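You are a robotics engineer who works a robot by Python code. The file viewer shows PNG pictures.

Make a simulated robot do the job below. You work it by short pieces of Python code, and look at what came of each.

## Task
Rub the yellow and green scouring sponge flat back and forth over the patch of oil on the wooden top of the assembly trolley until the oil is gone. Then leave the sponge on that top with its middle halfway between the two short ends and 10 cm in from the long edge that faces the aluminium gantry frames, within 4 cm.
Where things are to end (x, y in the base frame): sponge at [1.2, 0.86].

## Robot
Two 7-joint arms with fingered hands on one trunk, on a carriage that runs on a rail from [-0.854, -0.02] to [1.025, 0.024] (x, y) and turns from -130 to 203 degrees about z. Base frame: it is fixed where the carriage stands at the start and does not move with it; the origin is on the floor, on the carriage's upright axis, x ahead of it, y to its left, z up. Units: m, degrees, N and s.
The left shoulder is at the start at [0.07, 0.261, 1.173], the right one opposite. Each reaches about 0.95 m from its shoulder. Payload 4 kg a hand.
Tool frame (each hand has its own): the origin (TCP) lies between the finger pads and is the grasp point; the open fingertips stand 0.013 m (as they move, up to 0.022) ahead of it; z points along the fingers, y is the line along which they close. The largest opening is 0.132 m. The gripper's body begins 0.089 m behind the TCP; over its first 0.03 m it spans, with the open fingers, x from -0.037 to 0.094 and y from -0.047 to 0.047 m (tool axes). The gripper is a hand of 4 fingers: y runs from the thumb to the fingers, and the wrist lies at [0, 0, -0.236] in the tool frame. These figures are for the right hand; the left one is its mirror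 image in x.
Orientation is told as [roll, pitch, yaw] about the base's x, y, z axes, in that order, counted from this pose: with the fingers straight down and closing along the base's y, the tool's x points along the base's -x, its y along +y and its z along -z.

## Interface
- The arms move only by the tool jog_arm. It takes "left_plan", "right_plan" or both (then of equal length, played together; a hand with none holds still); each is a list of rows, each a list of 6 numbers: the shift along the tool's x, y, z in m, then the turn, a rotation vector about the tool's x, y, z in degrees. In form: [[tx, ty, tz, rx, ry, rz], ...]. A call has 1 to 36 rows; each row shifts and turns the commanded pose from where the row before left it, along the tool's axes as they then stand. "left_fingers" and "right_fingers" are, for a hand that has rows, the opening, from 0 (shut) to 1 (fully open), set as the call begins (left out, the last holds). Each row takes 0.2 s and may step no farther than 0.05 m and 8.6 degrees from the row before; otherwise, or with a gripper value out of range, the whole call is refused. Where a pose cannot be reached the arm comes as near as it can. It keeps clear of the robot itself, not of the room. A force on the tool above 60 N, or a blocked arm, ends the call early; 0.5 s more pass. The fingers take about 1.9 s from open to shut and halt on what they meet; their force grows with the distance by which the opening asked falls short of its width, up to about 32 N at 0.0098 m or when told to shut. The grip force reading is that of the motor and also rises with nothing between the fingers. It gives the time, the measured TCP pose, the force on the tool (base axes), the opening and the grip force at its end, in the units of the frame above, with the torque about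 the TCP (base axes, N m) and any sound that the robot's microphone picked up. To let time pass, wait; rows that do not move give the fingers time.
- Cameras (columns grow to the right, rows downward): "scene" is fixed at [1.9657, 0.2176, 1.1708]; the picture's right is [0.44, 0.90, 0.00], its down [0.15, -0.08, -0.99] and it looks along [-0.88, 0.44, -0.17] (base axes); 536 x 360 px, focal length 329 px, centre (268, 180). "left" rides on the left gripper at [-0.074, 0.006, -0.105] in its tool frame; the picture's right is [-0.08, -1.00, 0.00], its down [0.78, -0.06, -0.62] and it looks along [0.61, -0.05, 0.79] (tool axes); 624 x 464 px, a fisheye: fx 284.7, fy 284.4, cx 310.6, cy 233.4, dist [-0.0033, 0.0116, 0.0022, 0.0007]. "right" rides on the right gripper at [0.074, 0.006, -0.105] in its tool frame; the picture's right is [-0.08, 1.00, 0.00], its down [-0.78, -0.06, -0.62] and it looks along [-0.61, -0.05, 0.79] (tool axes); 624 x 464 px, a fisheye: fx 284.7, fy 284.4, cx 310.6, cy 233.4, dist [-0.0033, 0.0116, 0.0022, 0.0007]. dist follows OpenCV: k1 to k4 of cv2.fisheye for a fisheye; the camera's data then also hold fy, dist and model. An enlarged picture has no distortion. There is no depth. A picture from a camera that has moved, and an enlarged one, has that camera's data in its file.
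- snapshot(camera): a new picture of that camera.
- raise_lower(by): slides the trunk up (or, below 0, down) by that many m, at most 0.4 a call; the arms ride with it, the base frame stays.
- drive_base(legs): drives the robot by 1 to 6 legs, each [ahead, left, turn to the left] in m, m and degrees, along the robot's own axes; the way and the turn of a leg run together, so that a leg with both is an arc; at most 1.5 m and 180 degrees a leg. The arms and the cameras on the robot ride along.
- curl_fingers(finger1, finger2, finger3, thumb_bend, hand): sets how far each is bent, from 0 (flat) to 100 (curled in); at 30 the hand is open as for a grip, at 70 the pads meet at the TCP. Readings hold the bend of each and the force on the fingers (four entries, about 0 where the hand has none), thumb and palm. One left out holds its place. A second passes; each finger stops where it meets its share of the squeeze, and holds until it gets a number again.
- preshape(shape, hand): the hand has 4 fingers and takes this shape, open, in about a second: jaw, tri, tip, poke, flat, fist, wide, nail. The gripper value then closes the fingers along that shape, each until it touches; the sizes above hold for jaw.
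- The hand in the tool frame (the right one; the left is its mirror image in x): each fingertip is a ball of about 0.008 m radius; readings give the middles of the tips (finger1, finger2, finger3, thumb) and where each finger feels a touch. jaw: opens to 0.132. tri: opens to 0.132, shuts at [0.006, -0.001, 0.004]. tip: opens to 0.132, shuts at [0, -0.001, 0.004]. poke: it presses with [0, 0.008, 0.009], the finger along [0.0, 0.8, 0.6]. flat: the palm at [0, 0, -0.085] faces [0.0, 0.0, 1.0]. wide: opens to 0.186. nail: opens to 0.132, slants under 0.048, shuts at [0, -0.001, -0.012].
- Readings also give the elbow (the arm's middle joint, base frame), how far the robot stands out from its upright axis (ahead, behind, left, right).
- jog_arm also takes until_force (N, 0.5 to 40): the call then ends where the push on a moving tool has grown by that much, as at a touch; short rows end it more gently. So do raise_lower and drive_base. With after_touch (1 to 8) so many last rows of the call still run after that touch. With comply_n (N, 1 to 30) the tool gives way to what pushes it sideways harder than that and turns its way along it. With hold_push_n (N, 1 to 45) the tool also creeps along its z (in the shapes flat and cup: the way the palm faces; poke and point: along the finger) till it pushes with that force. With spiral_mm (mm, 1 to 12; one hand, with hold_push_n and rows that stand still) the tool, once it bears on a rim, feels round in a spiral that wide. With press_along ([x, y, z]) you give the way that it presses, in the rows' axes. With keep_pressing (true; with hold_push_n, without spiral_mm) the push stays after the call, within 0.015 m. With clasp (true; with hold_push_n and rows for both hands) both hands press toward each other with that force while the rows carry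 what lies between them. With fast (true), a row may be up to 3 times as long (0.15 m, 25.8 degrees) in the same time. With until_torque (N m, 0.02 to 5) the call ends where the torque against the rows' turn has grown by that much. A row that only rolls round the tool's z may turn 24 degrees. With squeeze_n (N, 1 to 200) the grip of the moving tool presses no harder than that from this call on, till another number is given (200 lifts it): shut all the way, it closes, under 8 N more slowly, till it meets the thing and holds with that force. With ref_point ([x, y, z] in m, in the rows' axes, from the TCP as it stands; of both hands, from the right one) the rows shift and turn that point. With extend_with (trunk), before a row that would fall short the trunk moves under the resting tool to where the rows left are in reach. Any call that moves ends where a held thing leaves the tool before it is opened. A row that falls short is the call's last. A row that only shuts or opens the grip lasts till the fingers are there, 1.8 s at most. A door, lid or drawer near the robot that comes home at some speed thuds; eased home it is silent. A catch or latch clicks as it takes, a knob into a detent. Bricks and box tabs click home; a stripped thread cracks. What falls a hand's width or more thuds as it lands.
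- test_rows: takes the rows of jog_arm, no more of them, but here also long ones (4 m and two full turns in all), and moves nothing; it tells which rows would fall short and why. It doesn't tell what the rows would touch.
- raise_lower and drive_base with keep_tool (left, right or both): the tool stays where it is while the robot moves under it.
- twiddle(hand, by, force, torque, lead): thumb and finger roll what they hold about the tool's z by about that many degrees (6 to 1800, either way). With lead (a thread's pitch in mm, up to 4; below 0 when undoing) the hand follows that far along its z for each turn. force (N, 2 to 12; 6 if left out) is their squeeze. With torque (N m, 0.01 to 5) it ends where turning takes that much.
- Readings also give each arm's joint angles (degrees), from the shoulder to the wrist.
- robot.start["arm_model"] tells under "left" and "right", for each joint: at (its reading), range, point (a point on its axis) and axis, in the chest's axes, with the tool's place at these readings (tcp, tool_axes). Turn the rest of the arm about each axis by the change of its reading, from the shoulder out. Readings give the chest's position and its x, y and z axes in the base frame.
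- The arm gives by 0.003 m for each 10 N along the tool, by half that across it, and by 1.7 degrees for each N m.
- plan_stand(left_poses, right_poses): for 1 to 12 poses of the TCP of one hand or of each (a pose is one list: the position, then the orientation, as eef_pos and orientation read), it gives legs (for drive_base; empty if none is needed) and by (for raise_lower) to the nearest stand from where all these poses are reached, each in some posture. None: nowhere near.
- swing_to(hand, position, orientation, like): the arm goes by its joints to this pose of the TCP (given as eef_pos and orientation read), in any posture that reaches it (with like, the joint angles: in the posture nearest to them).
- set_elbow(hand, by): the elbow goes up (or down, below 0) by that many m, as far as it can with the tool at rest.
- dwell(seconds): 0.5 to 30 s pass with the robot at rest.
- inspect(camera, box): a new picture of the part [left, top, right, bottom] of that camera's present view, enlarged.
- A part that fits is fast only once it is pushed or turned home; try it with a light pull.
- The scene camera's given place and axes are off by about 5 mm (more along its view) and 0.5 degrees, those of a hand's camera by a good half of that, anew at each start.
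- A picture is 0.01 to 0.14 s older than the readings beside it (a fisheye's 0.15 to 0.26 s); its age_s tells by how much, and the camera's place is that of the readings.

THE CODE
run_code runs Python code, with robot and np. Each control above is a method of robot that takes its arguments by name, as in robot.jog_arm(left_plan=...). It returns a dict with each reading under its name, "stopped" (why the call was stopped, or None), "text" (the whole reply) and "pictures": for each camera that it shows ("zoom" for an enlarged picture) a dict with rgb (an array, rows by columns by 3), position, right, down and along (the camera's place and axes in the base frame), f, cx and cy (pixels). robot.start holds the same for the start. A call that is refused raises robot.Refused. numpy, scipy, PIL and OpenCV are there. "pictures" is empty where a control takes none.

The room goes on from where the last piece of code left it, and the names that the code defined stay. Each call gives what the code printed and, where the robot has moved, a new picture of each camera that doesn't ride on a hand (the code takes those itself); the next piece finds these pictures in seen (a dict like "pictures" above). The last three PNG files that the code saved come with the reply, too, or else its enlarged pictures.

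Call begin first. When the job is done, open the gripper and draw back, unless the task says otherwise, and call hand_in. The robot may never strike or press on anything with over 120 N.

Request:
begin()

```text
The code runs in /workdir/runs/start0.
t: 0.0
left_eef_pos: [0.3128, 0.4786, 1.0782]
left_orientation: [0.0, 0.0, 0.0]
left_contact_force: [-0.2, -0.4, 0.5]
left_moment: [0.01, -0.01, 0.02]
left_gripper_width: 0.1319
left_grasp_force: 0.0
left_shape: jaw
left_bend: [30.0, 30.0, 30.0, 30.0]
left_finger forces: [0.1, 0.0, 0.0, 0.1, 0.0, 0.0]
left_fingertips: [[-0.0232, 0.0741, 0.0048], [0.0005, 0.0736, 0.0048], [0.023, 0.0741, 0.005], [0.0002, -0.0758, 0.0036]]
left_joint angles: [27.2, 126.7, -29.0, 120.6, -60.2, 77.1, -80.6]
left_elbow: [-0.0024, 0.5691, 1.3751]
right_eef_pos: [0.5897, 0.0481, 1.0359]
right_orientation: [0.0, 0.0, 0.0]
right_contact_force: [-0.1, -0.4, 0.1]
right_moment: [-0.01, -0.03, 0.02]
right_gripper_width: 0.1319
right_grasp_force: 0.0
right_shape: jaw
right_bend: [30.0, 30.0, 30.0, 30.0]
right_finger forces: [0.0, 0.0, 0.1, 0.0, 0.0, 0.1]
right_fingertips: [[0.0225, 0.0734, 0.0049], [0.0001, 0.0743, 0.0044], [-0.0229, 0.0733, 0.0052], [-0.0004, -0.0748, 0.0043]]
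right_joint angles: [88.1, 2.3, -71.3, 83.9, 86.0, -108.3, -9.4]
right_elbow: [0.4434, -0.2479, 1.1722]
trunk travel left (down, up): [-0.65, 0.29]
robot x, y, heading: [0.0017, -0.0007, 0.1]
stands out: [1.238, 1.067, 0.644, 0.328]
chest position: [0.0009, 0.0001, 1.1727]
chest axes: [[1.0, 0.0, 0.0], [0.0, 1.0, 0.0], [0.0, 0.0, 1.0]]
at 0 s; pictures: scene
```

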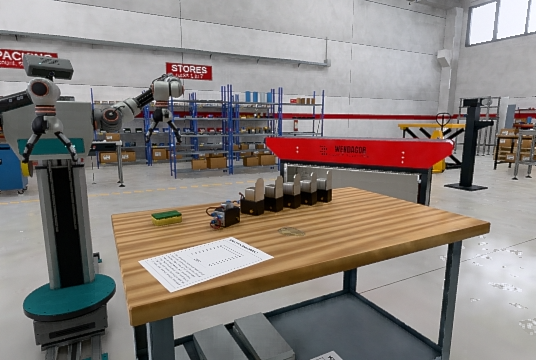

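```python
print(robot.start.keys())
print(robot.start['arm_model'])
from PIL import Image
for k,v in robot.start['pictures'].items():
    print(k,{a:b for a,b in v.items() if a!='rgb'})
r=robot.inspect(camera='scene',box=[100,150,300,300])
Image.fromarray(r['pictures']['zoom']['rgb']).save('a.png')
print(r['text'])
r=robot.snapshot(camera='left'); Image.fromarray(r['pictures']['left']['rgb']).save('b.png')
r=robot.snapshot(camera='right'); Image.fromarray(r['pictures']['right']['rgb']).save('c.png')
print({a:b for a,b in r['pictures']['right'].items() if a!='rgb'})
```

```text
dict_keys(['stopped', 'text', 't', 'left_eef_pos', 'left_orientation', 'left_contact_force', 'left_moment', 'left_gripper_width', 'left_grasp_force', 'left_shape', 'left_bend', 'left_finger forces', 'left_fingertips', 'left_joint angles', 'left_elbow', 'right_eef_pos', 'right_orientation', 'right_contact_force', 'right_moment', 'right_gripper_width', 'right_grasp_force', 'right_shape', 'right_bend', 'right_finger forces', 'right_fingertips', 'right_joint angles', 'right_elbow', 'trunk travel left (down, up)', 'robot x, y, heading', 'stands out', 'chest position', 'chest axes', 'pictures', 'arm_model'])
{'left': {'at': [27.25, 126.65, -28.97, 120.58, -60.17, 77.13, -80.6], 'range': [[-66.0, 170.0], [-23.0, 147.0], [-147.0, 147.0], [2.0, 144.0], [-164.0, 164.0], [-115.0, 115.0], [-172.0, 172.0]], 'point': [[0.07, 0.1879, 0.0], [0.07, 0.261, 0.0], [0.0395, 0.3507, 0.0593], [-0.0019, 0.569, 0.1995], [0.1077, 0.5784, 0.1911], [0.3132, 0.4788, 0.1411], [0.3132, 0.4788, 0.0861]], 'axis': [[0.0, -1.0, 0.0], [0.889, 0.0, 0.4578], [0.2733, -0.8023, -0.5307], [-0.1093, 0.5222, -0.8458], [-0.9618, 0.1592, 0.2226], [0.1633, 0.9866, 0.0], [-0.0001, 0.0, 1.0]], 'slides': [False, False, False, False, False, False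, False], 'tcp': [0.3132, 0.4788, -0.0952], 'tool_axes': [[-1.0, -0.0001, -0.0001], [-0.0001, 1.0, 0.0], [0.0001, 0.0, -1.0]]}, 'right': {'at': [88.09, 2.33, -71.27, 83.91, 85.96, -108.33, -9.41], 'range': [[-66.0, 170.0], [-23.0, 147.0], [-147.0, 147.0], [2.0, 144.0], [-164.0, 164.0], [-115.0, 115.0], [-172.0, 172.0]], 'point': [[0.07, -0.1879, 0.0], [0.07, -0.261, 0.0], [0.1816, -0.2656, -0.0037], [0.4436, -0.2465, -0.0024], [0.4909, -0.1519, 0.0288], [0.5896, 0.0479, 0.0994], [0.5896, 0.0479, 0.0444]], 'axis': [[0.0, -1.0, 0.0], [-0.0333, 0.0, -0.9994], [0.9986, -0.0406, -0.0332], [0.0184, -0.3209, 0.9469], [0.1549, 0.9366, 0.3144], [0.9866, -0.1631, -0.0001], [-0.0001, 0.0, -1.0]], 'slides': [False, False, False, False, False, False, False], 'tcp': [0.5896, 0.0479, -0.1369], 'tool_axes': [[-1.0, -0.0004, 0.0001], [-0.0004, 1.0, 0.0], [-0.0001, 0.0, -1.0]]}}
scene {'position': array([1.9657, 0.2176, 1.1708]), 'right': array([0.4418, 0.8971, 0.    ]), 'down': array([ 0.154 , -0.0759, -0.9852]), 'along': array([-0.8838,  0.4353, -0.1717]), 'f': 329.1, 'cx': 268.0, 'cy': 180.0, 'age_s': 0.096}
right {'position': array([0.5141, 0.0522, 1.1397]), 'right': array([7.70e-02, 9.97e-01, 2.00e-04]), 'down': array([ 0.7859, -0.0608,  0.6153]), 'along': array([ 0.6136, -0.0472, -0.7883]), 'f': 284.7, 'cx': 310.6, 'cy': 233.4, 'fy': 284.4, 'dist': array([-0.0033,  0.0116,  0.0022,  0.0007]), 'model': 'fisheye', 'age_s': 0.169}
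left {'position': array([0.3873, 0.4845, 1.1823]), 'right': array([ 0.0772, -0.997 ,  0.001 ]), 'down': array([-0.7855, -0.0602,  0.6159]), 'along': array([-0.6139, -0.0484, -0.7879]), 'f': 284.7, 'cx': 310.6, 'cy': 233.4, 'fy': 284.4, 'dist': array([-0.0033,  0.0116,  0.0022,  0.0007]), 'model': 'fisheye', 'age_s': 0.198}
2.40 times; it has an f, cx and cy of its own
{'position': array([0.5141, 0.0522, 1.1397]), 'right': array([7.70e-02, 9.97e-01, 2.00e-04]), 'down': array([ 0.7859, -0.0608,  0.6153]), 'along': array([ 0.6136, -0.0472, -0.7883]), 'f': 284.7, 'cx': 310.6, 'cy': 233.4, 'fy': 284.4, 'dist': array([-0.0033,  0.0116,  0.0022,  0.0007]), 'model': 'fisheye', 'age_s': 0.169}
at 0 s; pictures: a.png, b.png, c.png
```

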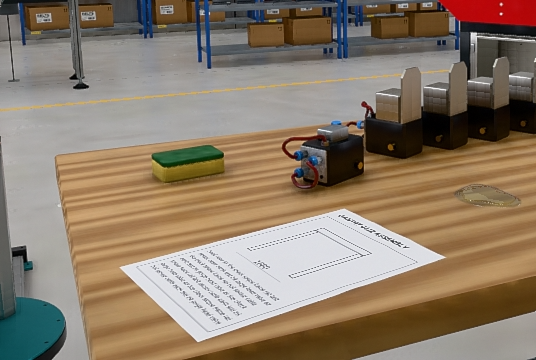

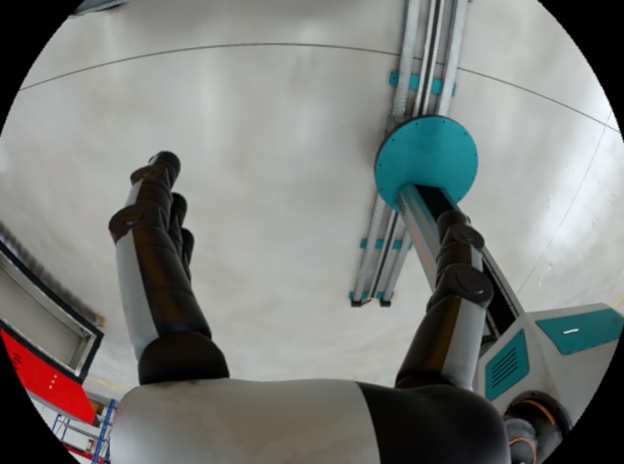

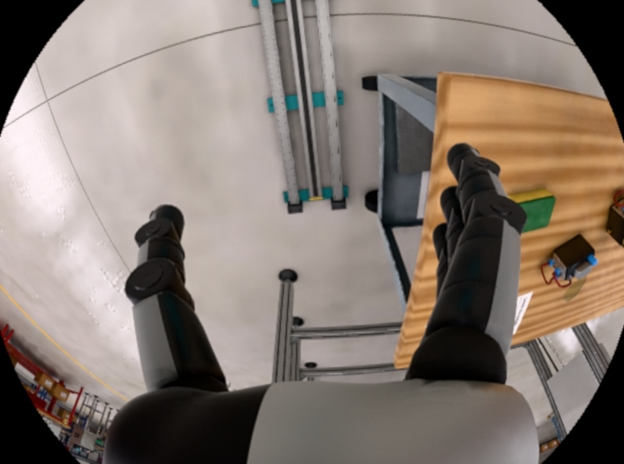

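```python
import cv2
from scipy.spatial.transform import Rotation as Rot
from PIL import Image, ImageDraw
def ray(p,u,v):
    if p.get('model')=='fisheye':
        K=np.array([[p['f'],0,p['cx']],[0,p['fy'],p['cy']],[0,0,1.]])
        x=(u-p['cx'])/p['f']; y=(v-p['cy'])/p['fy']
        td=np.hypot(x,y); th=td; k=p['dist']
        for _ in range(20):
            th=td/(1+k[0]*th**2+k[1]*th**4+k[2]*th**6+k[3]*th**8)
        d=np.array([x/td*np.sin(th),y/td*np.sin(th),np.cos(th)])
    else:
        d=np.array([(u-p['cx'])/p['f'],(v-p['cy'])/p.get('fy',p['f']),1.])
    w=d[0]*np.array(p['right'])+d[1]*np.array(p['down'])+d[2]*np.array(p['along'])
    return np.array(p['position']),w/np.linalg.norm(w)
def onz(p,u,v,z):
    o,d=ray(p,u,v); return o+d*(z-o[2])/d[2]
def proj(p,P):
    P=np.atleast_2d(P)-np.array(p['position'])
    c=np.stack([P@np.array(p['right']),P@np.array(p['down']),P@np.array(p['along'])],1)
    if p.get('model')=='fisheye':
        r=np.hypot(c[:,0],c[:,1]); th=np.arctan2(r,c[:,2]);k=p['dist']
        td=th*(1+k[0]*th**2+k[1]*th**4+k[2]*th**6+k[3]*th**8)
        return np.stack([p['cx']+p['f']*td*c[:,0]/r,p['cy']+p['fy']*td*c[:,1]/r],1)
    return np.stack([p['cx']+p['f']*c[:,0]/c[:,2],p['cy']+p.get('fy',p['f'])*c[:,1]/c[:,2]],1)
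def tri(*rays):
    A=np.zeros((3,3));b=np.zeros(3)
    for o,d in rays:
        M=np.eye(3)-np.outer(d,d);A+=M;b+=M@o
    P=np.linalg.solve(A,b)
    return P,[np.linalg.norm(np.cross(P-o,d)) for o,d in rays]
def save(p,name,s=1):
    im=Image.fromarray(p['rgb'])
    if s!=1: im=im.resize((int(im.width*s),int(im.height*s)),Image.LANCZOS)
    im.save(name)
def zoom(cam,box,name=None,s=1):
    p=robot.inspect(camera=cam,box=box)['pictures']['zoom']
    if name: save(p,name,s)
    return p
def snap(cam,name=None,s=1):
    p=robot.snapshot(camera=cam)['pictures'][cam]
    if name: save(p,name,s)
    return p
S0=robot.start['pictures']['scene']
R0=r['pictures']['right']
zoil0=zoom('scene',[246,200,336,260],'a.png',2)
zsp0=zoom('scene',[125,190,215,250],'b.png',2)
save(S0,'c.png',2)
```

```text
at 0 s; pictures: a.png, b.png, c.png
```

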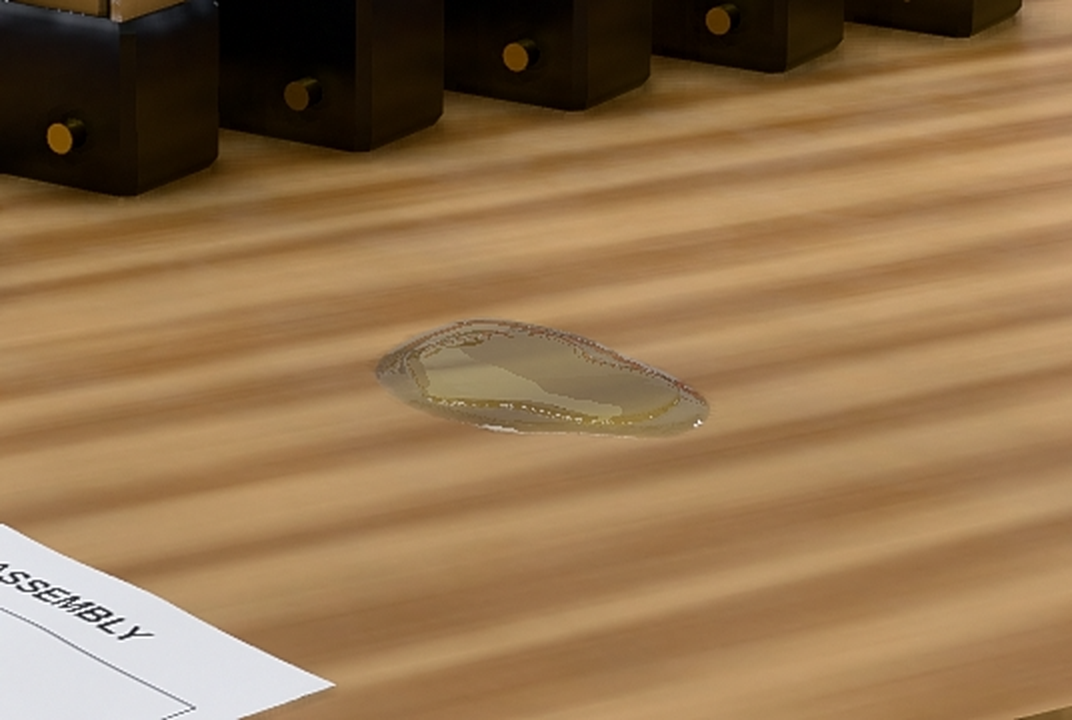

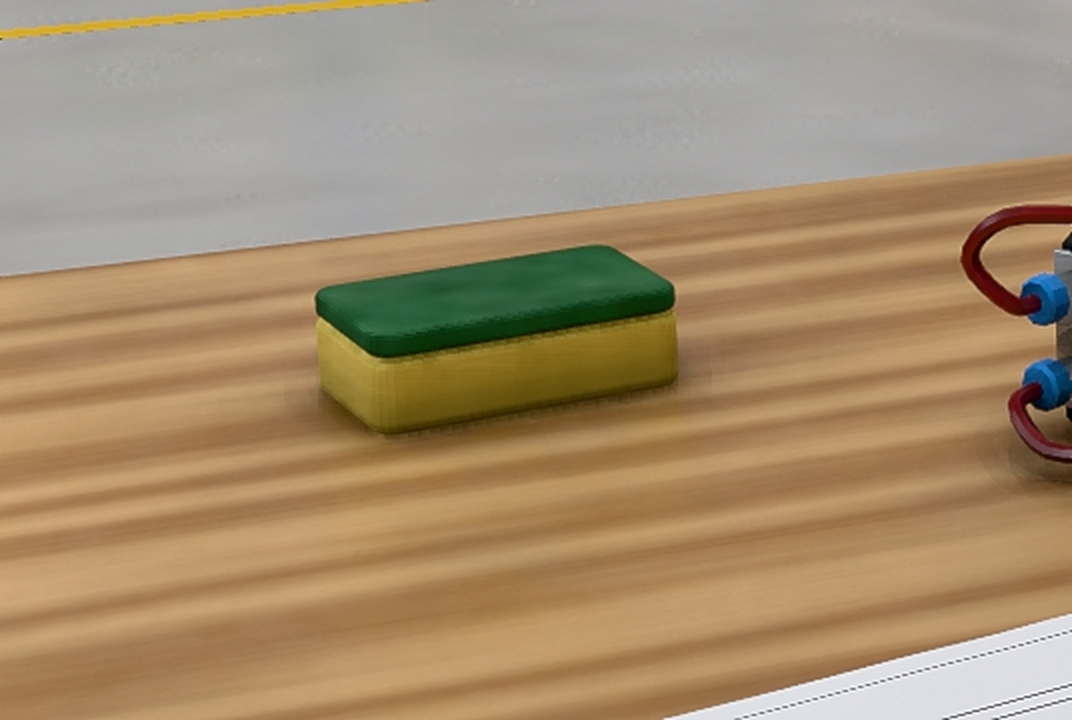

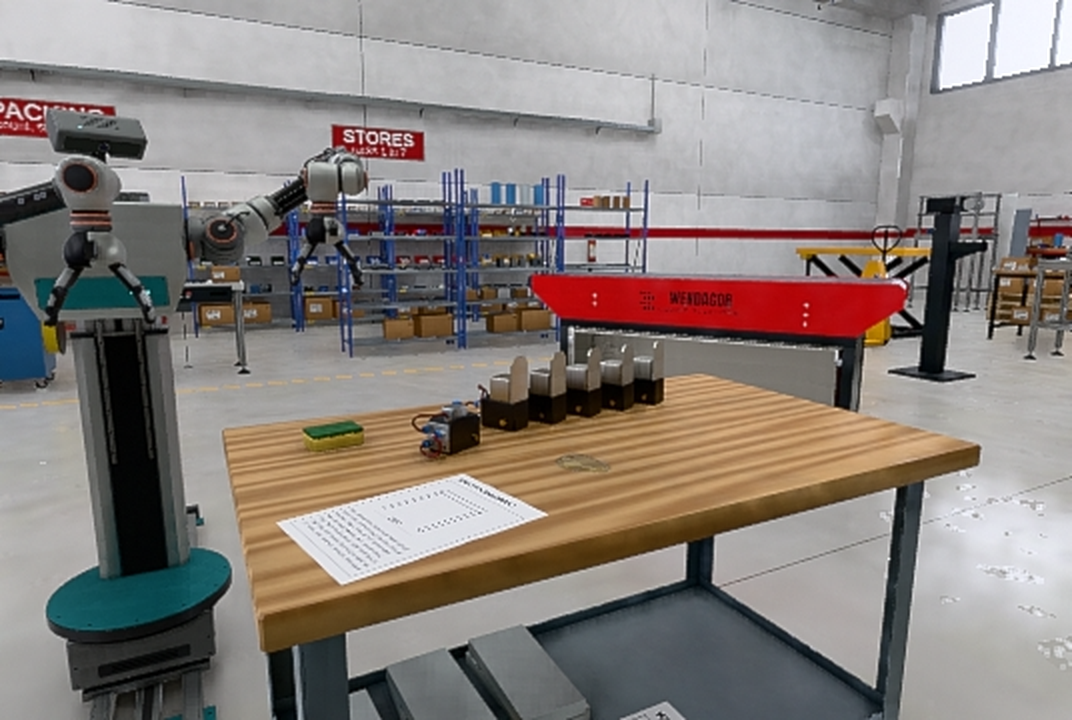

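```python
print(tri(ray(S0,111.5,215),ray(R0,440,73)))
print(tri(ray(S0,130.3,307.5),ray(R0,396,366)))
for z in (0.8,0.82,0.85,0.88):
    print(z,[np.round(onz(S0,*q,z)[:2],3) for q in [(111.5,215),(130.3,307.5),(490,222.5),(351,187),(291.5,231.5),(167,223)]])
```

```text
(array([0.54592018, 0.21186078, 0.8034235 ]), [np.float64(0.007205025838800303), np.float64(0.0072050258388004)])
(array([1.28295075, 0.23874636, 0.79650884]), [np.float64(0.0005071184611180605), np.float64(0.0005071184611181129)])
0.8 [array([0.521, 0.218]), array([1.29 , 0.238]), array([1.264, 1.496]), array([0.485, 1.488]), array([1.023, 0.772]), array([0.732, 0.403])]
0.82 [array([0.599, 0.218]), array([1.326, 0.237]), array([1.302, 1.427]), array([0.565, 1.419]), array([1.074, 0.742]), array([0.799, 0.393])]
0.85 [array([0.715, 0.218]), array([1.381, 0.235]), array([1.358, 1.324]), array([0.685, 1.316]), array([1.15 , 0.697]), array([0.899, 0.378])]
0.88 [array([0.832, 0.218]), array([1.435, 0.234]), array([1.415, 1.22 ]), array([0.805, 1.214]), array([1.227, 0.653]), array([0.998, 0.363])]
at 0 s; pictures: none, as the robot has not moved
```

```python
for q in [(288,275),(298,321),(310,365),(369,83),(372,201),(295,208),(338,204)]:
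    print(q,np.round(onz(R0,*q,0.0),3))
zoom('right',[230,230,470,410],'a.png',1.5)
zoom('right',[420,130,624,400],'b.png',1.5)
for yaw in (0,90,-90,180):
    poses=[[0.73,0.40,0.82,0,0,yaw],[1.02,0.77,0.82,0,0,yaw],[1.2,0.86,0.82,0,0,yaw]]
    for h in ('left','right'):
        try:
            r=robot.plan_stand(**{h+'_poses':poses}); print(h,yaw,r['text'])
        except Exception as e: print(e)
```

```text
(288, 275) [ 1.696 -0.17   0.   ]
(298, 321) [ 2.169 -0.164  0.   ]
(310, 365) [ 2.895 -0.137  0.   ]
(369, 83) [0.677 0.268 0.   ]
(372, 201) [1.229 0.29  0.   ]
(295, 208) [ 1.242 -0.078  0.   ]
(338, 204) [1.235 0.127 0.   ]
left 0 legs: [[1.0225, 0.0239, 0.0]]
by: -0.1
right 0 legs: None
by: None
left 90 legs: [[1.0225, 0.0239, 0.0]]
by: -0.1
right 90 legs: None
by: None
left -90 legs: [[1.0225, 0.0239, 0.0]]
by: -0.1
right -90 legs: None
by: None
left 180 legs: [[1.0225, 0.0239, 0.0]]
by: -0.1
right 180 legs: None
by: None
at 0 s; pictures: scene, a.png, b.png
```

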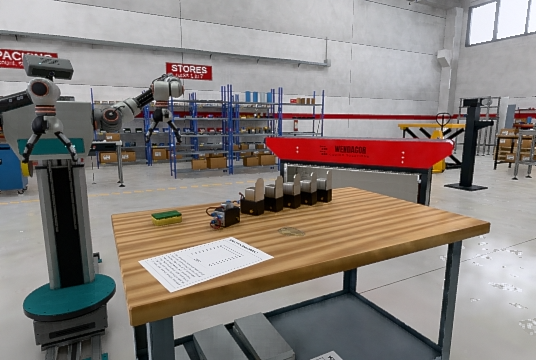

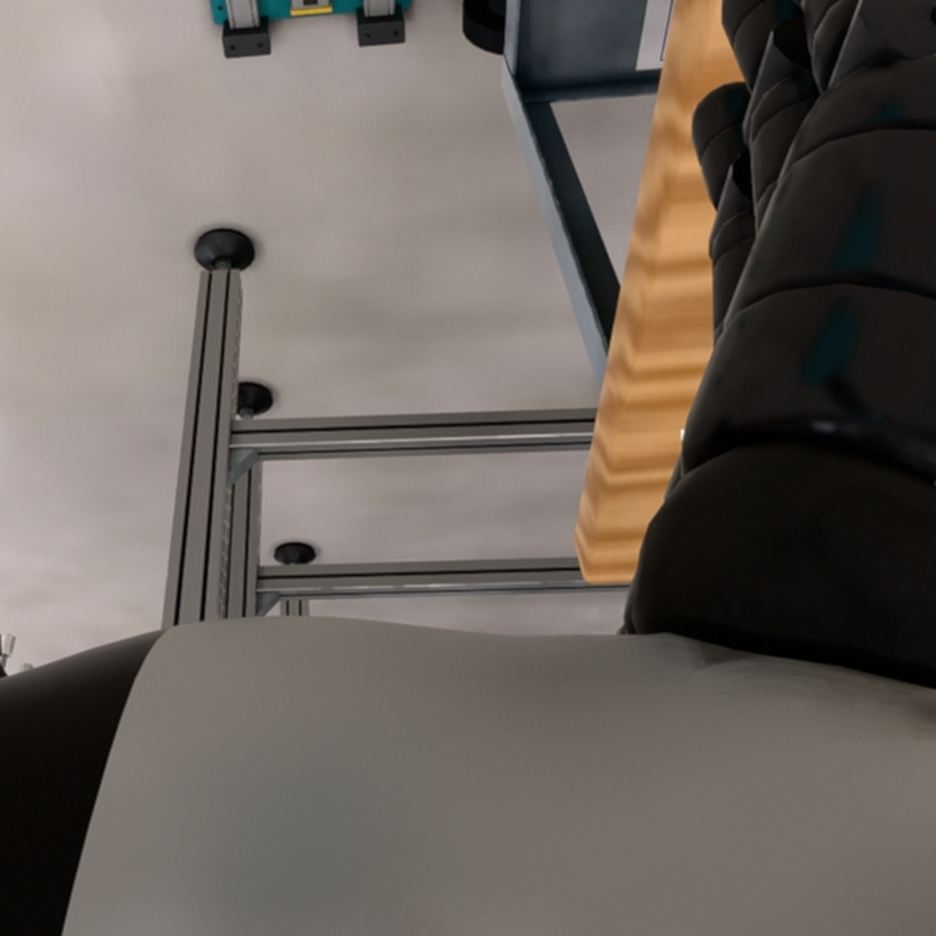

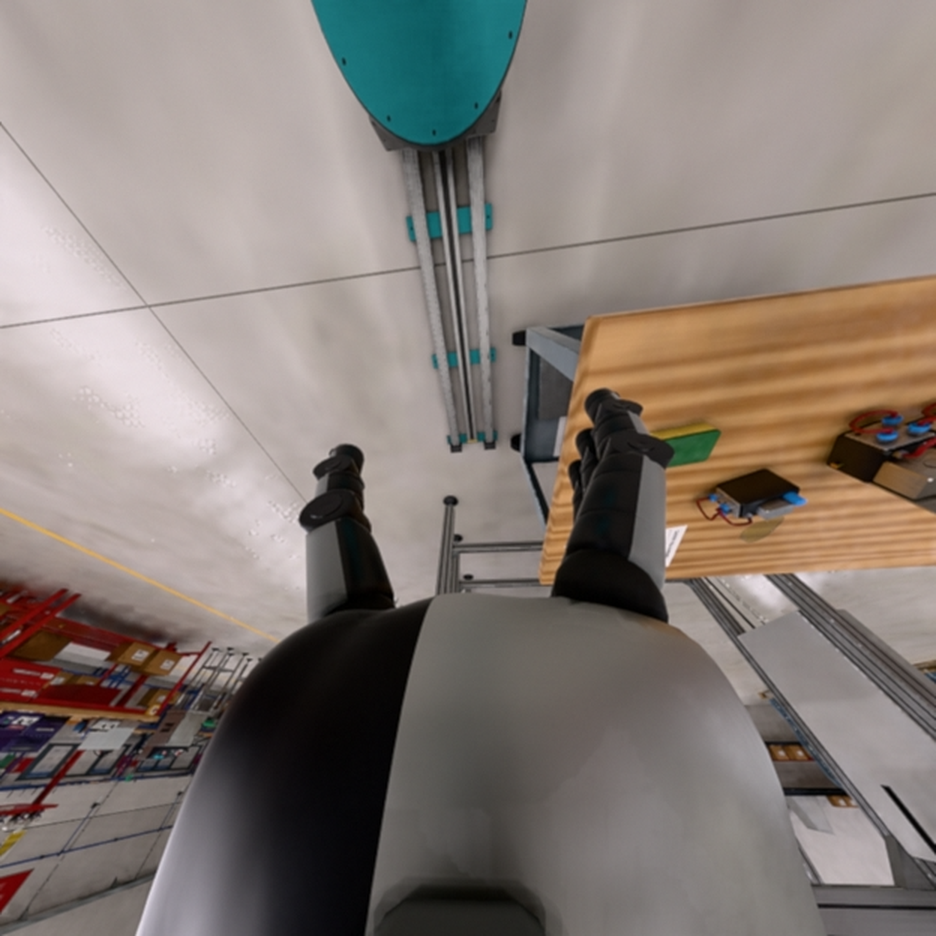

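```python
RB=np.diag([-1.,1,-1])
def Rof(o): return Rot.from_euler('xyz',o,degrees=True).as_matrix()@RB
def oof(R): return Rot.from_matrix(R@RB).as_euler('xyz',degrees=True)
st=dict(robot.start)
def upd(r):
    for k,v in r.items():
        if k not in('pictures',): st[k]=v
    return r
def pose(h): return np.array(st[h+'_eef_pos'],float),Rof(st[h+'_orientation'])
def rows_between(p0,R0_,p1,R1,step=0.03,ang=6,n=None):
    rv=Rot.from_matrix(R0_.T@R1).as_rotvec()
    if n is None: n=max(1,int(np.ceil(max(np.linalg.norm(p1-p0)/step,np.degrees(np.linalg.norm(rv))/ang))))
    rows=[];R=R0_.copy();dR=Rot.from_rotvec(rv/n).as_matrix()
    for i in range(n):
        rows.append([float(x) for x in list(R.T@((p1-p0)/n))+list(np.degrees(rv/n))]);R=R@dR
    return rows
def plan(h,p,o=None,**k):
    p0,R0_=pose(h)
    return rows_between(p0,R0_,np.array(p,float),R0_ if o is None else Rof(o),**k)
def show(h='left'):
    print('t',st['t'],'stop:',st['stopped'],'|',h,st[h+'_eef_pos'],st[h+'_orientation'],'F',st[h+'_contact_force'],'M',st[h+'_moment'],'w',st[h+'_gripper_width'],'g',st[h+'_grasp_force'],'\n   q',st[h+'_joint angles'],'elbow',st[h+'_elbow'],'base',st['robot x, y, heading'],'chest z',st['chest position'][2])
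def go(h,p,o=None,step=0.03,ang=6,**kw):
    rows=plan(h,p,o,step=step,ang=ang)
    for i in range(0,len(rows),36):
        r=upd(robot.jog_arm(**{h+'_plan':rows[i:i+36]},**kw))
        if r['stopped']: break
    show(h); return r
rows=plan('right',[0.33,-0.33,1.05],[0,0,0])
print(robot.test_rows(right_plan=rows)['text'])
```

```text
right hand would fall short: row 13, 14, 15, 16 (row 13: joint 3, 4 at its end (1 is at the shoulder); short by 0.007 m and 0.0 degrees; another posture of the arm reaches the last pose; with extend_with the robot looks for a place from which the rows are in reach)
right fingertips at the last pose, as now bent (base frame): [[0.308, -0.256, 1.045], [0.331, -0.256, 1.045], [0.354, -0.256, 1.045], [0.331, -0.405, 1.046]]
at 0 s; pictures: scene
```

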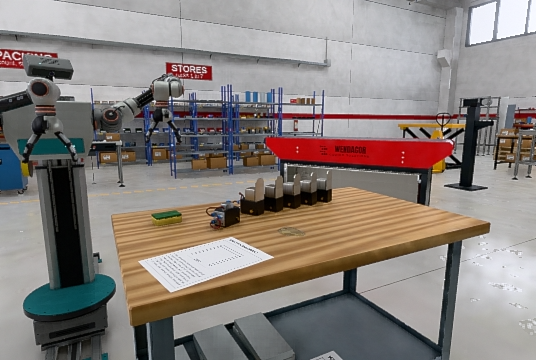

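```python
for p in ([0.36,-0.40,0.95],[0.33,-0.48,1.05],[0.40,-0.30,0.95],[0.38,-0.25,0.9]):
    print(p,robot.test_rows(right_plan=plan('right',p,[0,0,0]))['text'])
```

```text
[0.36, -0.4, 0.95] right hand would fall short: row 15, 16, 17, 18 (row 15: joint 4 at its end (1 is at the shoulder); short by 0.018 m and 0.0 degrees; another posture of the arm reaches the last pose; with extend_with the robot looks for a place from which the rows are in reach)
right fingertips at the last pose, as now bent (base frame): [[0.336, -0.326, 0.944], [0.359, -0.326, 0.944], [0.382, -0.326, 0.944], [0.359, -0.475, 0.945]]
[0.33, -0.48, 1.05] every row is in reach
right fingertips at the last pose, as now bent (base frame): [[0.307, -0.406, 1.045], [0.33, -0.406, 1.045], [0.353, -0.406, 1.045], [0.33, -0.555, 1.046]]
[0.4, -0.3, 0.95] right hand would fall short: row 14 (row 14: joint 4 at its end (1 is at the shoulder); short by 0.02 m and 0.0 degrees; another posture of the arm reaches the last pose; with extend_with the robot looks for a place from which the rows are in reach)
right fingertips at the last pose, as now bent (base frame): [[0.378, -0.227, 0.945], [0.401, -0.227, 0.945], [0.424, -0.227, 0.945], [0.401, -0.376, 0.946]]
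[0.38, -0.25, 0.9] right hand would fall short: row 12, 13 (row 12: joint 4, 6 at its end (1 is at the shoulder); short by 0.021 m and 0.0 degrees; another posture of the arm reaches the last pose; with extend_with the robot looks for a place from which the rows are in reach)
right fingertips at the last pose, as now bent (base frame): [[0.357, -0.176, 0.894], [0.38, -0.176, 0.894], [0.403, -0.176, 0.894], [0.38, -0.325, 0.895]]
at 0 s; pictures: scene
```

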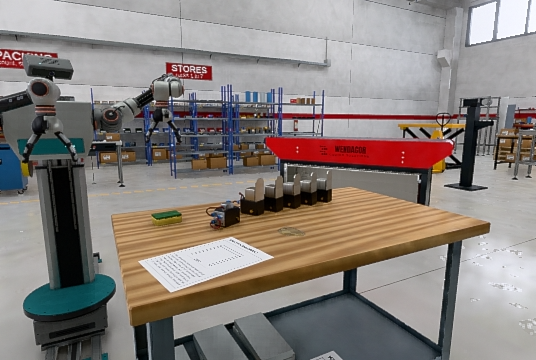

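```python
go('right',[0.33,-0.48,1.05],[0,0,0])
r=upd(robot.drive_base(legs=[[0.42,0.01,0]])); show(); show('right'); print(r['text'])
L1=snap('left','a.png',1.5)
R1=snap('right','b.png',1.5)
```

```text
t 4.7 stop: None | right [0.3308, -0.48, 1.0499] [0.0, 0.0, 0.0] F [0.5, 0.4, -0.1] M [0.03, -0.02, 0.0] w 0.1319 g 0.0 
   q [94.9, 98.9, -68.9, 140.6, 110.2, -106.7, -45.5] elbow [0.0396, -0.6323, 1.1817] base [0.0017, -0.0007, 0.1] chest z 1.1726
t 7.6 stop: None | left [0.7282, 0.489, 1.077] [0.0, 0.0, 0.0] F [-0.1, 0.4, 0.5] M [0.01, 0.0, -0.04] w 0.1319 g 0.1 
   q [27.3, 126.7, -29.0, 120.6, -60.2, 77.1, -80.6] elbow [0.4139, 0.5782, 1.3711] base [0.423, 0.01, 0.1] chest z 1.1727
t 7.6 stop: None | right [0.7445, -0.4715, 1.0508] [0.0, 0.0, 0.0] F [0.0, 0.6, -0.3] M [-0.02, 0.04, -0.02] w 0.1319 g 0.0 
   q [94.9, 98.8, -68.9, 140.7, 110.2, -106.7, -45.3] elbow [0.455, -0.6235, 1.1825] base [0.423, 0.01, 0.1] chest z 1.1727
t: 7.6
left_eef_pos: [0.7282, 0.489, 1.077]
left_orientation: [0.0, 0.0, 0.0]
left_contact_force: [-0.1, 0.4, 0.5]
left_moment: [0.01, 0.0, -0.04]
left_gripper_width: 0.1319
left_grasp_force: 0.1
left_shape: jaw
left_bend: [30.0, 30.0, 30.0, 30.0]
left_finger forces: [0.0, 0.0, 0.0, 0.1, 0.0, 0.0]
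left_fingertips: [[-0.0232, 0.0741, 0.0048], [0.0005, 0.0736, 0.0048], [0.023, 0.0741, 0.005], [0.0002, -0.0758, 0.0036]]
left_joint angles: [27.3, 126.7, -29.0, 120.6, -60.2, 77.1, -80.6]
left_elbow: [0.4139, 0.5782, 1.3711]
right_eef_pos: [0.7445, -0.4715, 1.0508]
right_orientation: [0.0, 0.0, 0.0]
right_contact_force: [0.0, 0.6, -0.3]
right_moment: [-0.02, 0.04, -0.02]
right_gripper_width: 0.1319
right_grasp_force: 0.0
right_shape: jaw
right_bend: [30.0, 30.0, 30.0, 30.0]
right_finger forces: [0.0, 0.1, 0.0, 0.0, 0.0, 0.0]
right_fingertips: [[0.0225, 0.0734, 0.0049], [0.0001, 0.0743, 0.0044], [-0.0229, 0.0733, 0.0052], [-0.0004, -0.0748, 0.0043]]
right_joint angles: [94.9, 98.8, -68.9, 140.7, 110.2, -106.7, -45.3]
right_elbow: [0.455, -0.6235, 1.1825]
trunk travel left (down, up): [-0.65, 0.29]
robot x, y, heading: [0.423, 0.01, 0.1]
stands out: [0.823, 1.482, 0.643, 0.707]
chest position: [0.4159, 0.011, 1.1727]
chest axes: [[1.0, 0.0, -0.0009], [0.0, 1.0, 0.0001], [0.0009, -0.0001, 1.0]]
at 8 s; pictures: scene, a.png, b.png
```

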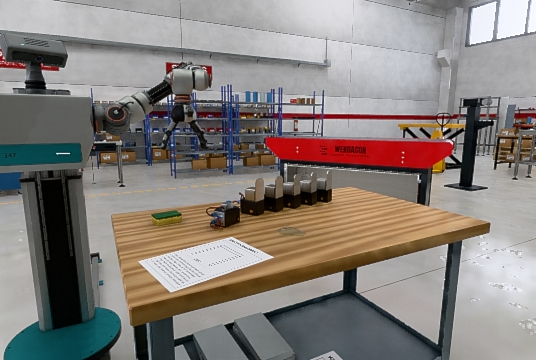

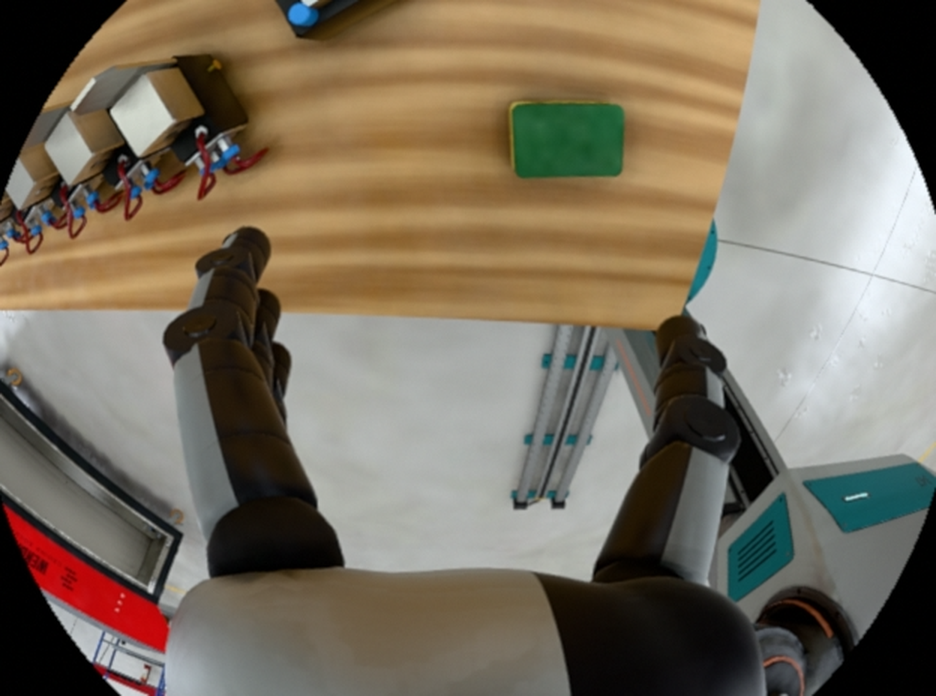

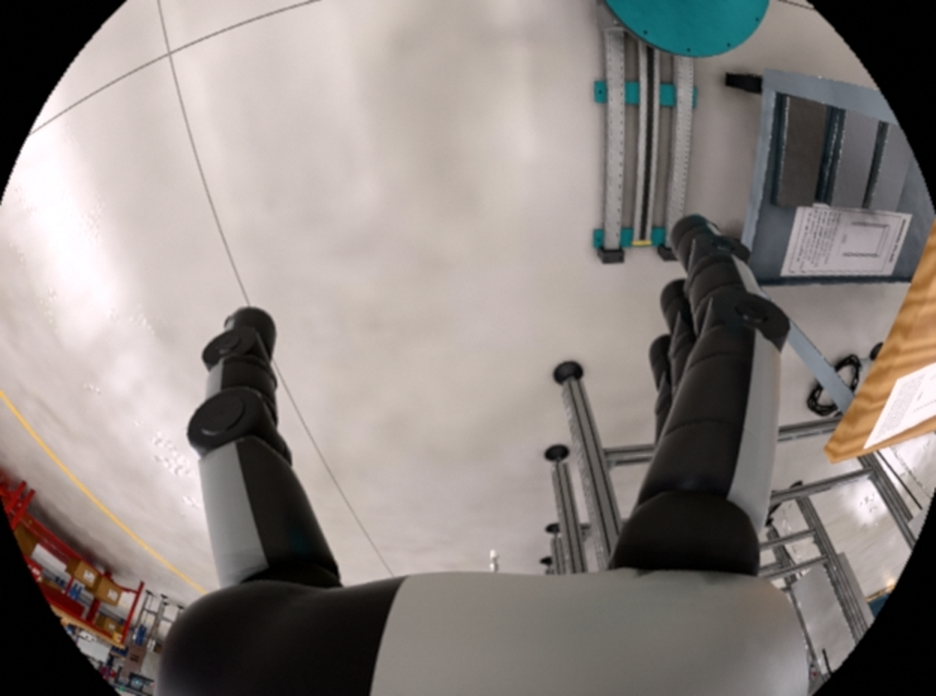

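```python
def ortho(p,z,x0,x1,y0,y1,res=0.001,name=None,grid=0.05):
    # image: right = +x, up = +y
    xs=np.arange(x0,x1,res);ys=np.arange(y1,y0,-res)
    X,Y=np.meshgrid(xs,ys)
    uv=proj(p,np.stack([X.ravel(),Y.ravel(),np.full(X.size,z)],1)).astype(np.float32)
    im=cv2.remap(p['rgb'],uv[:,0].reshape(X.shape),uv[:,1].reshape(X.shape),cv2.INTER_CUBIC)
    raw=im.copy()
    if name:
        I=Image.fromarray(im);d=ImageDraw.Draw(I)
        if grid:
            for x in np.arange(np.ceil(x0/grid)*grid,x1,grid):
                for y in np.arange(np.ceil(y0/grid)*grid,y1,grid):
                    u,v=(x-x0)/res,(y1-y)/res; d.line([u-3,v,u+3,v],fill=(0,255,255)); d.line([u,v-3,u,v+3],fill=(0,255,255))
                d.text(((x-x0)/res,2),'%.2f'%x,fill=(255,0,255))
            for y in np.arange(np.ceil(y0/grid)*grid,y1,grid): d.text((2,(y1-y)/res),'%.2f'%y,fill=(255,0,255))
        I.save(name)
    return raw
zl=zoom('left',[320,50,440,140],'a.png',1.5)
ortho(L1,0.80,0.45,1.1,0.15,1.0,0.001,'b.png')
ortho(S0,0.80,0.45,1.35,0.15,1.55,0.0015,'c.png',0.1)
```

```text
at 8 s; pictures: a.png, b.png, c.png
```

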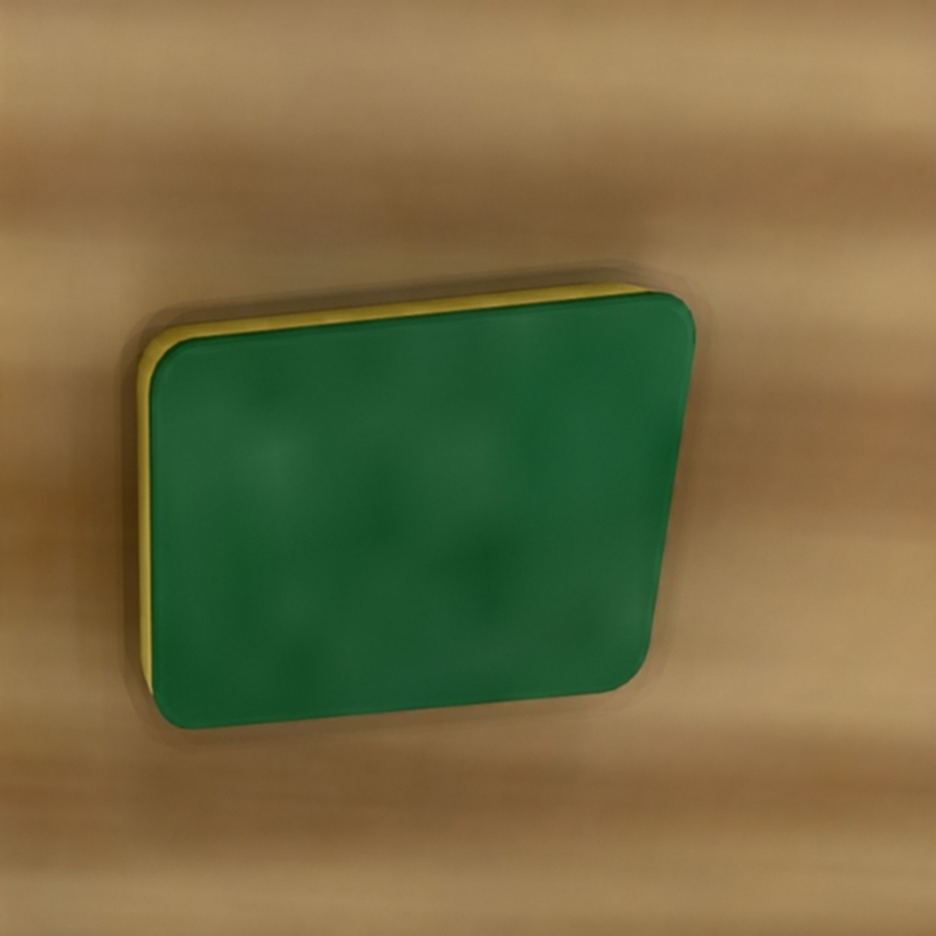

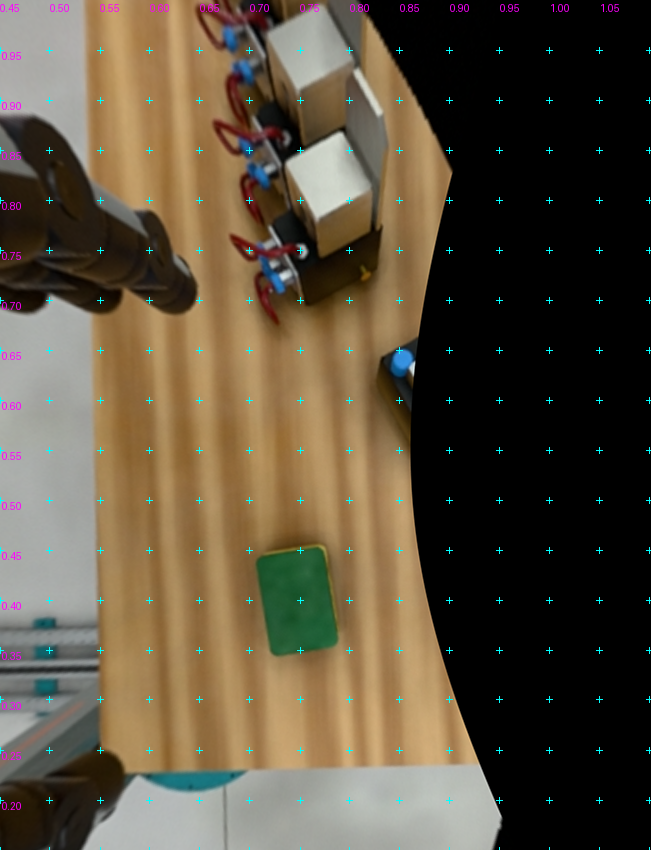

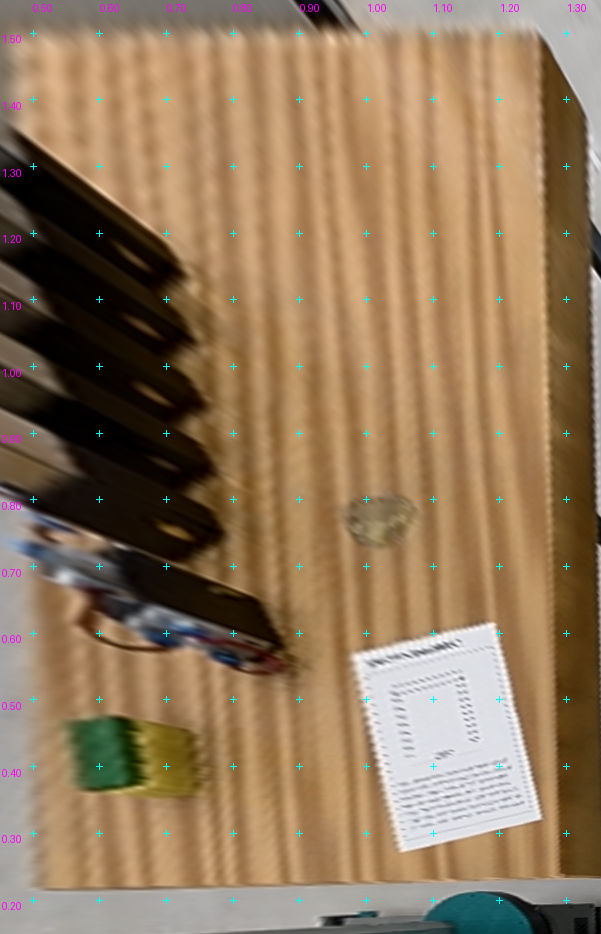

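```python
cs=[((310,290),(643,688)),((375,343),(700,288)),((682,287),(150,343)),((605,241),(152,731))]
for a,b in cs:
    print(tri(ray(zsp0,a[0]/2,a[1]/2),ray(zl,b[0]/1.5,b[1]/1.5)))
for z in (0.835,0.845):
    C=np.array([onz(zl,b[0]/1.5,b[1]/1.5,z) for a,b in cs]);print(C.round(4),C.mean(0),[np.linalg.norm(C[i]-C[i-1]).round(4) for i in range(4)])
    d=(C[2]-C[1]+C[3]-C[0]);print(np.degrees(np.arctan2(d[1],d[0])))
# height of sponge in scene view
o,d=ray(zsp0,385/2,434/2); o2,d2=ray(zsp0,380/2,343/2)
t=(0.787-o[0])/d[0]; t2=(0.787-o[0])/d2[0]; print(o+t*d,o+t2*d2)
for yaw in (100,-80,10):
    rows=plan('left',[0.75,0.405,0.93],[0,0,yaw]); print(yaw,robot.test_rows(left_plan=rows)['text'])
```

```text
(array([0.72720762, 0.35263803, 0.83800431]), [np.float64(0.0041347464096599265), np.float64(0.004134746409659907)])
(array([0.78904974, 0.36326654, 0.83644702]), [np.float64(0.0040019353281814645), np.float64(0.004001935328181437)])
(array([0.77478243, 0.45521691, 0.8394574 ]), [np.float64(0.0028066523612550512), np.float64(0.002806652361255121)])
(array([0.71314329, 0.44456597, 0.84018095]), [np.float64(0.0037456184803067475), np.float64(0.003745618480306669)])
[[0.7278 0.3558 0.835 ]
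 [0.7899 0.3669 0.835 ]
 [0.7751 0.4575 0.835 ]
 [0.7128 0.4475 0.835 ]] [0.7513804  0.40693367 0.835     ] [np.float64(0.093), np.float64(0.0631), np.float64(0.0918), np.float64(0.0631)]
99.26250086714448
[[0.7299 0.3598 0.845 ]
 [0.7903 0.3706 0.845 ]
 [0.7759 0.4586 0.845 ]
 [0.7154 0.4489 0.845 ]] [0.75285745 0.40945564 0.845     ] [np.float64(0.0903), np.float64(0.0613), np.float64(0.0892), np.float64(0.0613)]
99.2625008671445
[0.787      0.36102386 0.80925776] [0.787      0.36115641 0.83729323]
100 every row is in reach
left fingertips at the last pose, as now bent (base frame): [[0.673, 0.415, 0.926], [0.677, 0.392, 0.926], [0.681, 0.369, 0.926], [0.824, 0.418, 0.927]]
-80 every row is in reach
left fingertips at the last pose, as now bent (base frame): [[0.827, 0.395, 0.925], [0.823, 0.418, 0.925], [0.819, 0.44, 0.925], [0.675, 0.392, 0.926]]
10 every row is in reach
left fingertips at the last pose, as now bent (base frame): [[0.759, 0.482, 0.925], [0.737, 0.478, 0.925], [0.714, 0.474, 0.925], [0.763, 0.33, 0.926]]
at 8 s; pictures: scene
```

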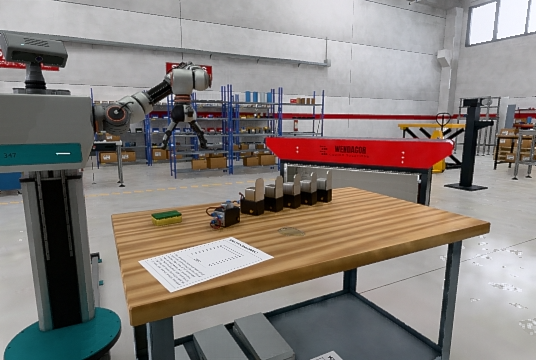

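```python
go('left',[0.752,0.4075,0.95],[0,0,99.3])
for f in (0.45,0.68):
    r=upd(robot.jog_arm(left_plan=[[0]*6]*4,left_fingers=f)); print(f,r['left_gripper_width'],r['left_fingertips'],r['left_bend'])
L2=snap('left','a.png',1.5)
ortho(L2,0.838,0.65,0.85,0.3,0.5,0.0003,'b.png',0.02)
```

```text
t 11.5 stop: None | left [0.7513, 0.4083, 0.951] [0.1, -0.2, 99.2] F [0.7, -0.7, -0.8] M [0.03, 0.02, 0.02] w 0.1319 g 0.1 
   q [-9.4, 133.6, -17.1, 130.0, -65.9, 44.3, 35.7] elbow [0.5562, 0.5505, 1.4134] base [0.4232, 0.01, 0.1] chest z 1.1727
0.45 0.0594 [[-0.0228, 0.0376, 0.005], [0.0003, 0.0372, 0.0043], [0.0228, 0.0363, 0.0049], [0.0004, -0.0393, 0.003]] [52.0, 52.0, 52.0, 52.0]
0.68 0.0869 [[-0.0233, 0.0529, 0.0054], [0.0005, 0.0532, 0.0052], [0.0229, 0.0528, 0.0056], [-0.0014, -0.0548, 0.0031]] [43.0, 43.0, 43.0, 44.0]
at 16 s; pictures: scene, a.png, b.png
```

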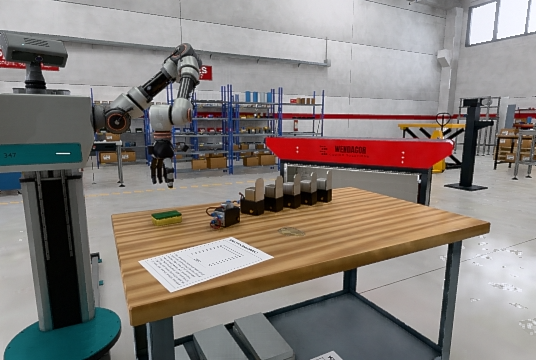

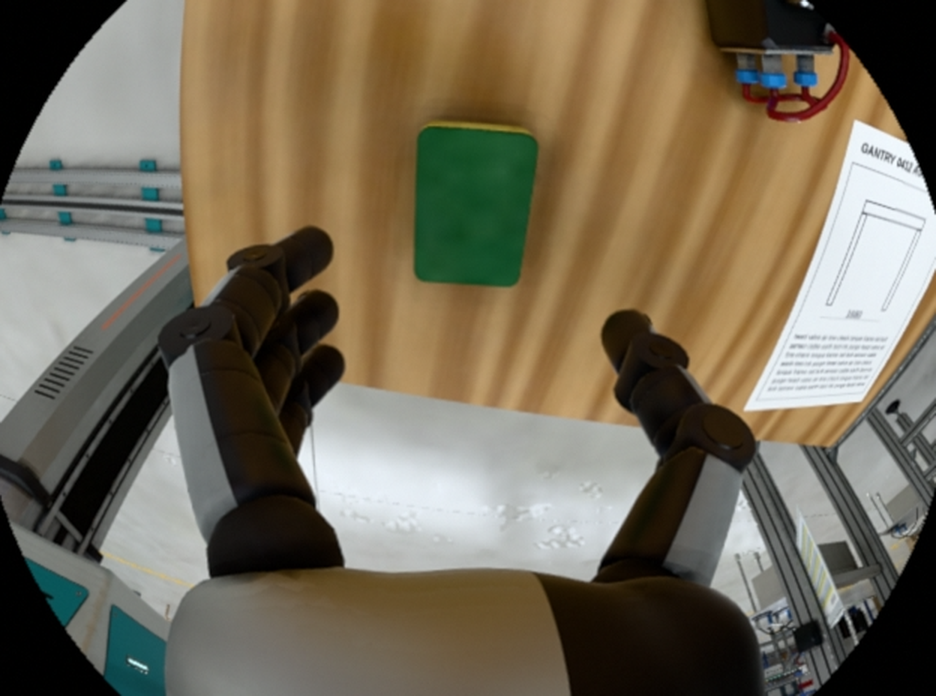

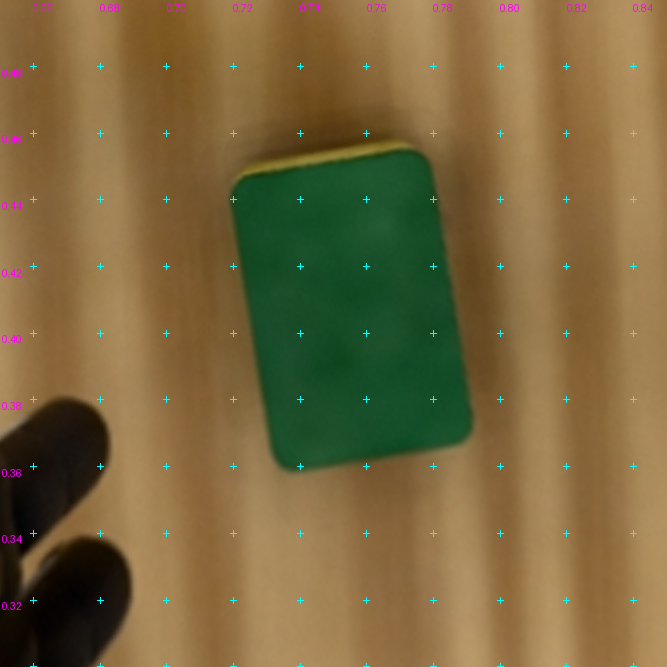

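```python
go('left',[0.755,0.4075,0.86],[0,0,99.3],step=0.015)
snap('left','a.png',1.5)
r=upd(robot.jog_arm(left_plan=[[0,0,0.002,0,0,0]]*22,until_force=2.0)); show(); print(r['text'])
snap('left','b.png',1.5)
zoom('scene',[125,170,215,230],'c.png',1.5)
```

```text
t 17.8 stop: None | left [0.7537, 0.4072, 0.8599] [-0.2, 0.3, 99.4] F [0.5, 0.0, -0.4] M [-0.01, -0.03, -0.01] w 0.0869 g 0.0 
   q [-29.5, 130.7, -10.4, 127.4, -81.5, 34.2, 49.9] elbow [0.6307, 0.5583, 1.3658] base [0.4232, 0.01, 0.1] chest z 1.1731
t 22.6 stop: None | left [0.7526, 0.4069, 0.8152] [-0.2, 0.3, 99.4] F [-0.5, 0.8, -0.7] M [0.02, -0.04, 0.0] w 0.0869 g 0.1 
   q [-40.5, 131.1, -5.9, 124.8, -89.2, 29.9, 57.8] elbow [0.6635, 0.5555, 1.335] base [0.4232, 0.01, 0.1] chest z 1.1731
t: 22.6
left_eef_pos: [0.7526, 0.4069, 0.8152]
left_orientation: [-0.2, 0.3, 99.4]
left_contact_force: [-0.5, 0.8, -0.7]
left_moment: [0.02, -0.04, 0.0]
left_gripper_width: 0.0869
left_grasp_force: 0.1
left_shape: jaw
left_bend: [43.0, 43.0, 43.0, 44.0]
left_finger forces: [0.0, 0.0, 0.0, 0.0, 0.1, 0.0]
left_fingertips: [[-0.0233, 0.0529, 0.0054], [0.0005, 0.0532, 0.0052], [0.0229, 0.0528, 0.0056], [-0.0014, -0.0548, 0.0031]]
left_joint angles: [-40.5, 131.1, -5.9, 124.8, -89.2, 29.9, 57.8]
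left_elbow: [0.6635, 0.5555, 1.335]
right_eef_pos: [0.7431, -0.4703, 1.0506]
right_orientation: [0.0, 0.0, 0.0]
right_contact_force: [0.0, -0.1, 0.1]
right_moment: [0.02, 0.02, -0.03]
right_gripper_width: 0.1319
right_grasp_force: 0.0
right_shape: jaw
right_bend: [30.0, 30.0, 30.0, 30.0]
right_finger forces: [0.0, 0.0, 0.1, 0.0, 0.0, 0.0]
right_fingertips: [[0.0225, 0.0734, 0.0049], [0.0001, 0.0743, 0.0044], [-0.0229, 0.0733, 0.0052], [-0.0004, -0.0748, 0.0043]]
right_joint angles: [94.8, 98.9, -69.0, 140.7, 110.1, -106.6, -45.4]
right_elbow: [0.4522, -0.6251, 1.1851]
left joints allow a turn about the tool's z of: [230.0, -120.0]
trunk travel left (down, up): [-0.65, 0.29]
robot x, y, heading: [0.4232, 0.01, 0.1]
stands out: [0.823, 1.482, 0.626, 0.707]
chest position: [0.4151, 0.0095, 1.1731]
chest axes: [[1.0, 0.0, 0.0], [0.0, 1.0, 0.0], [0.0, 0.0, 1.0]]
at 23 s; pictures: scene, a.png, b.png, c.png
```

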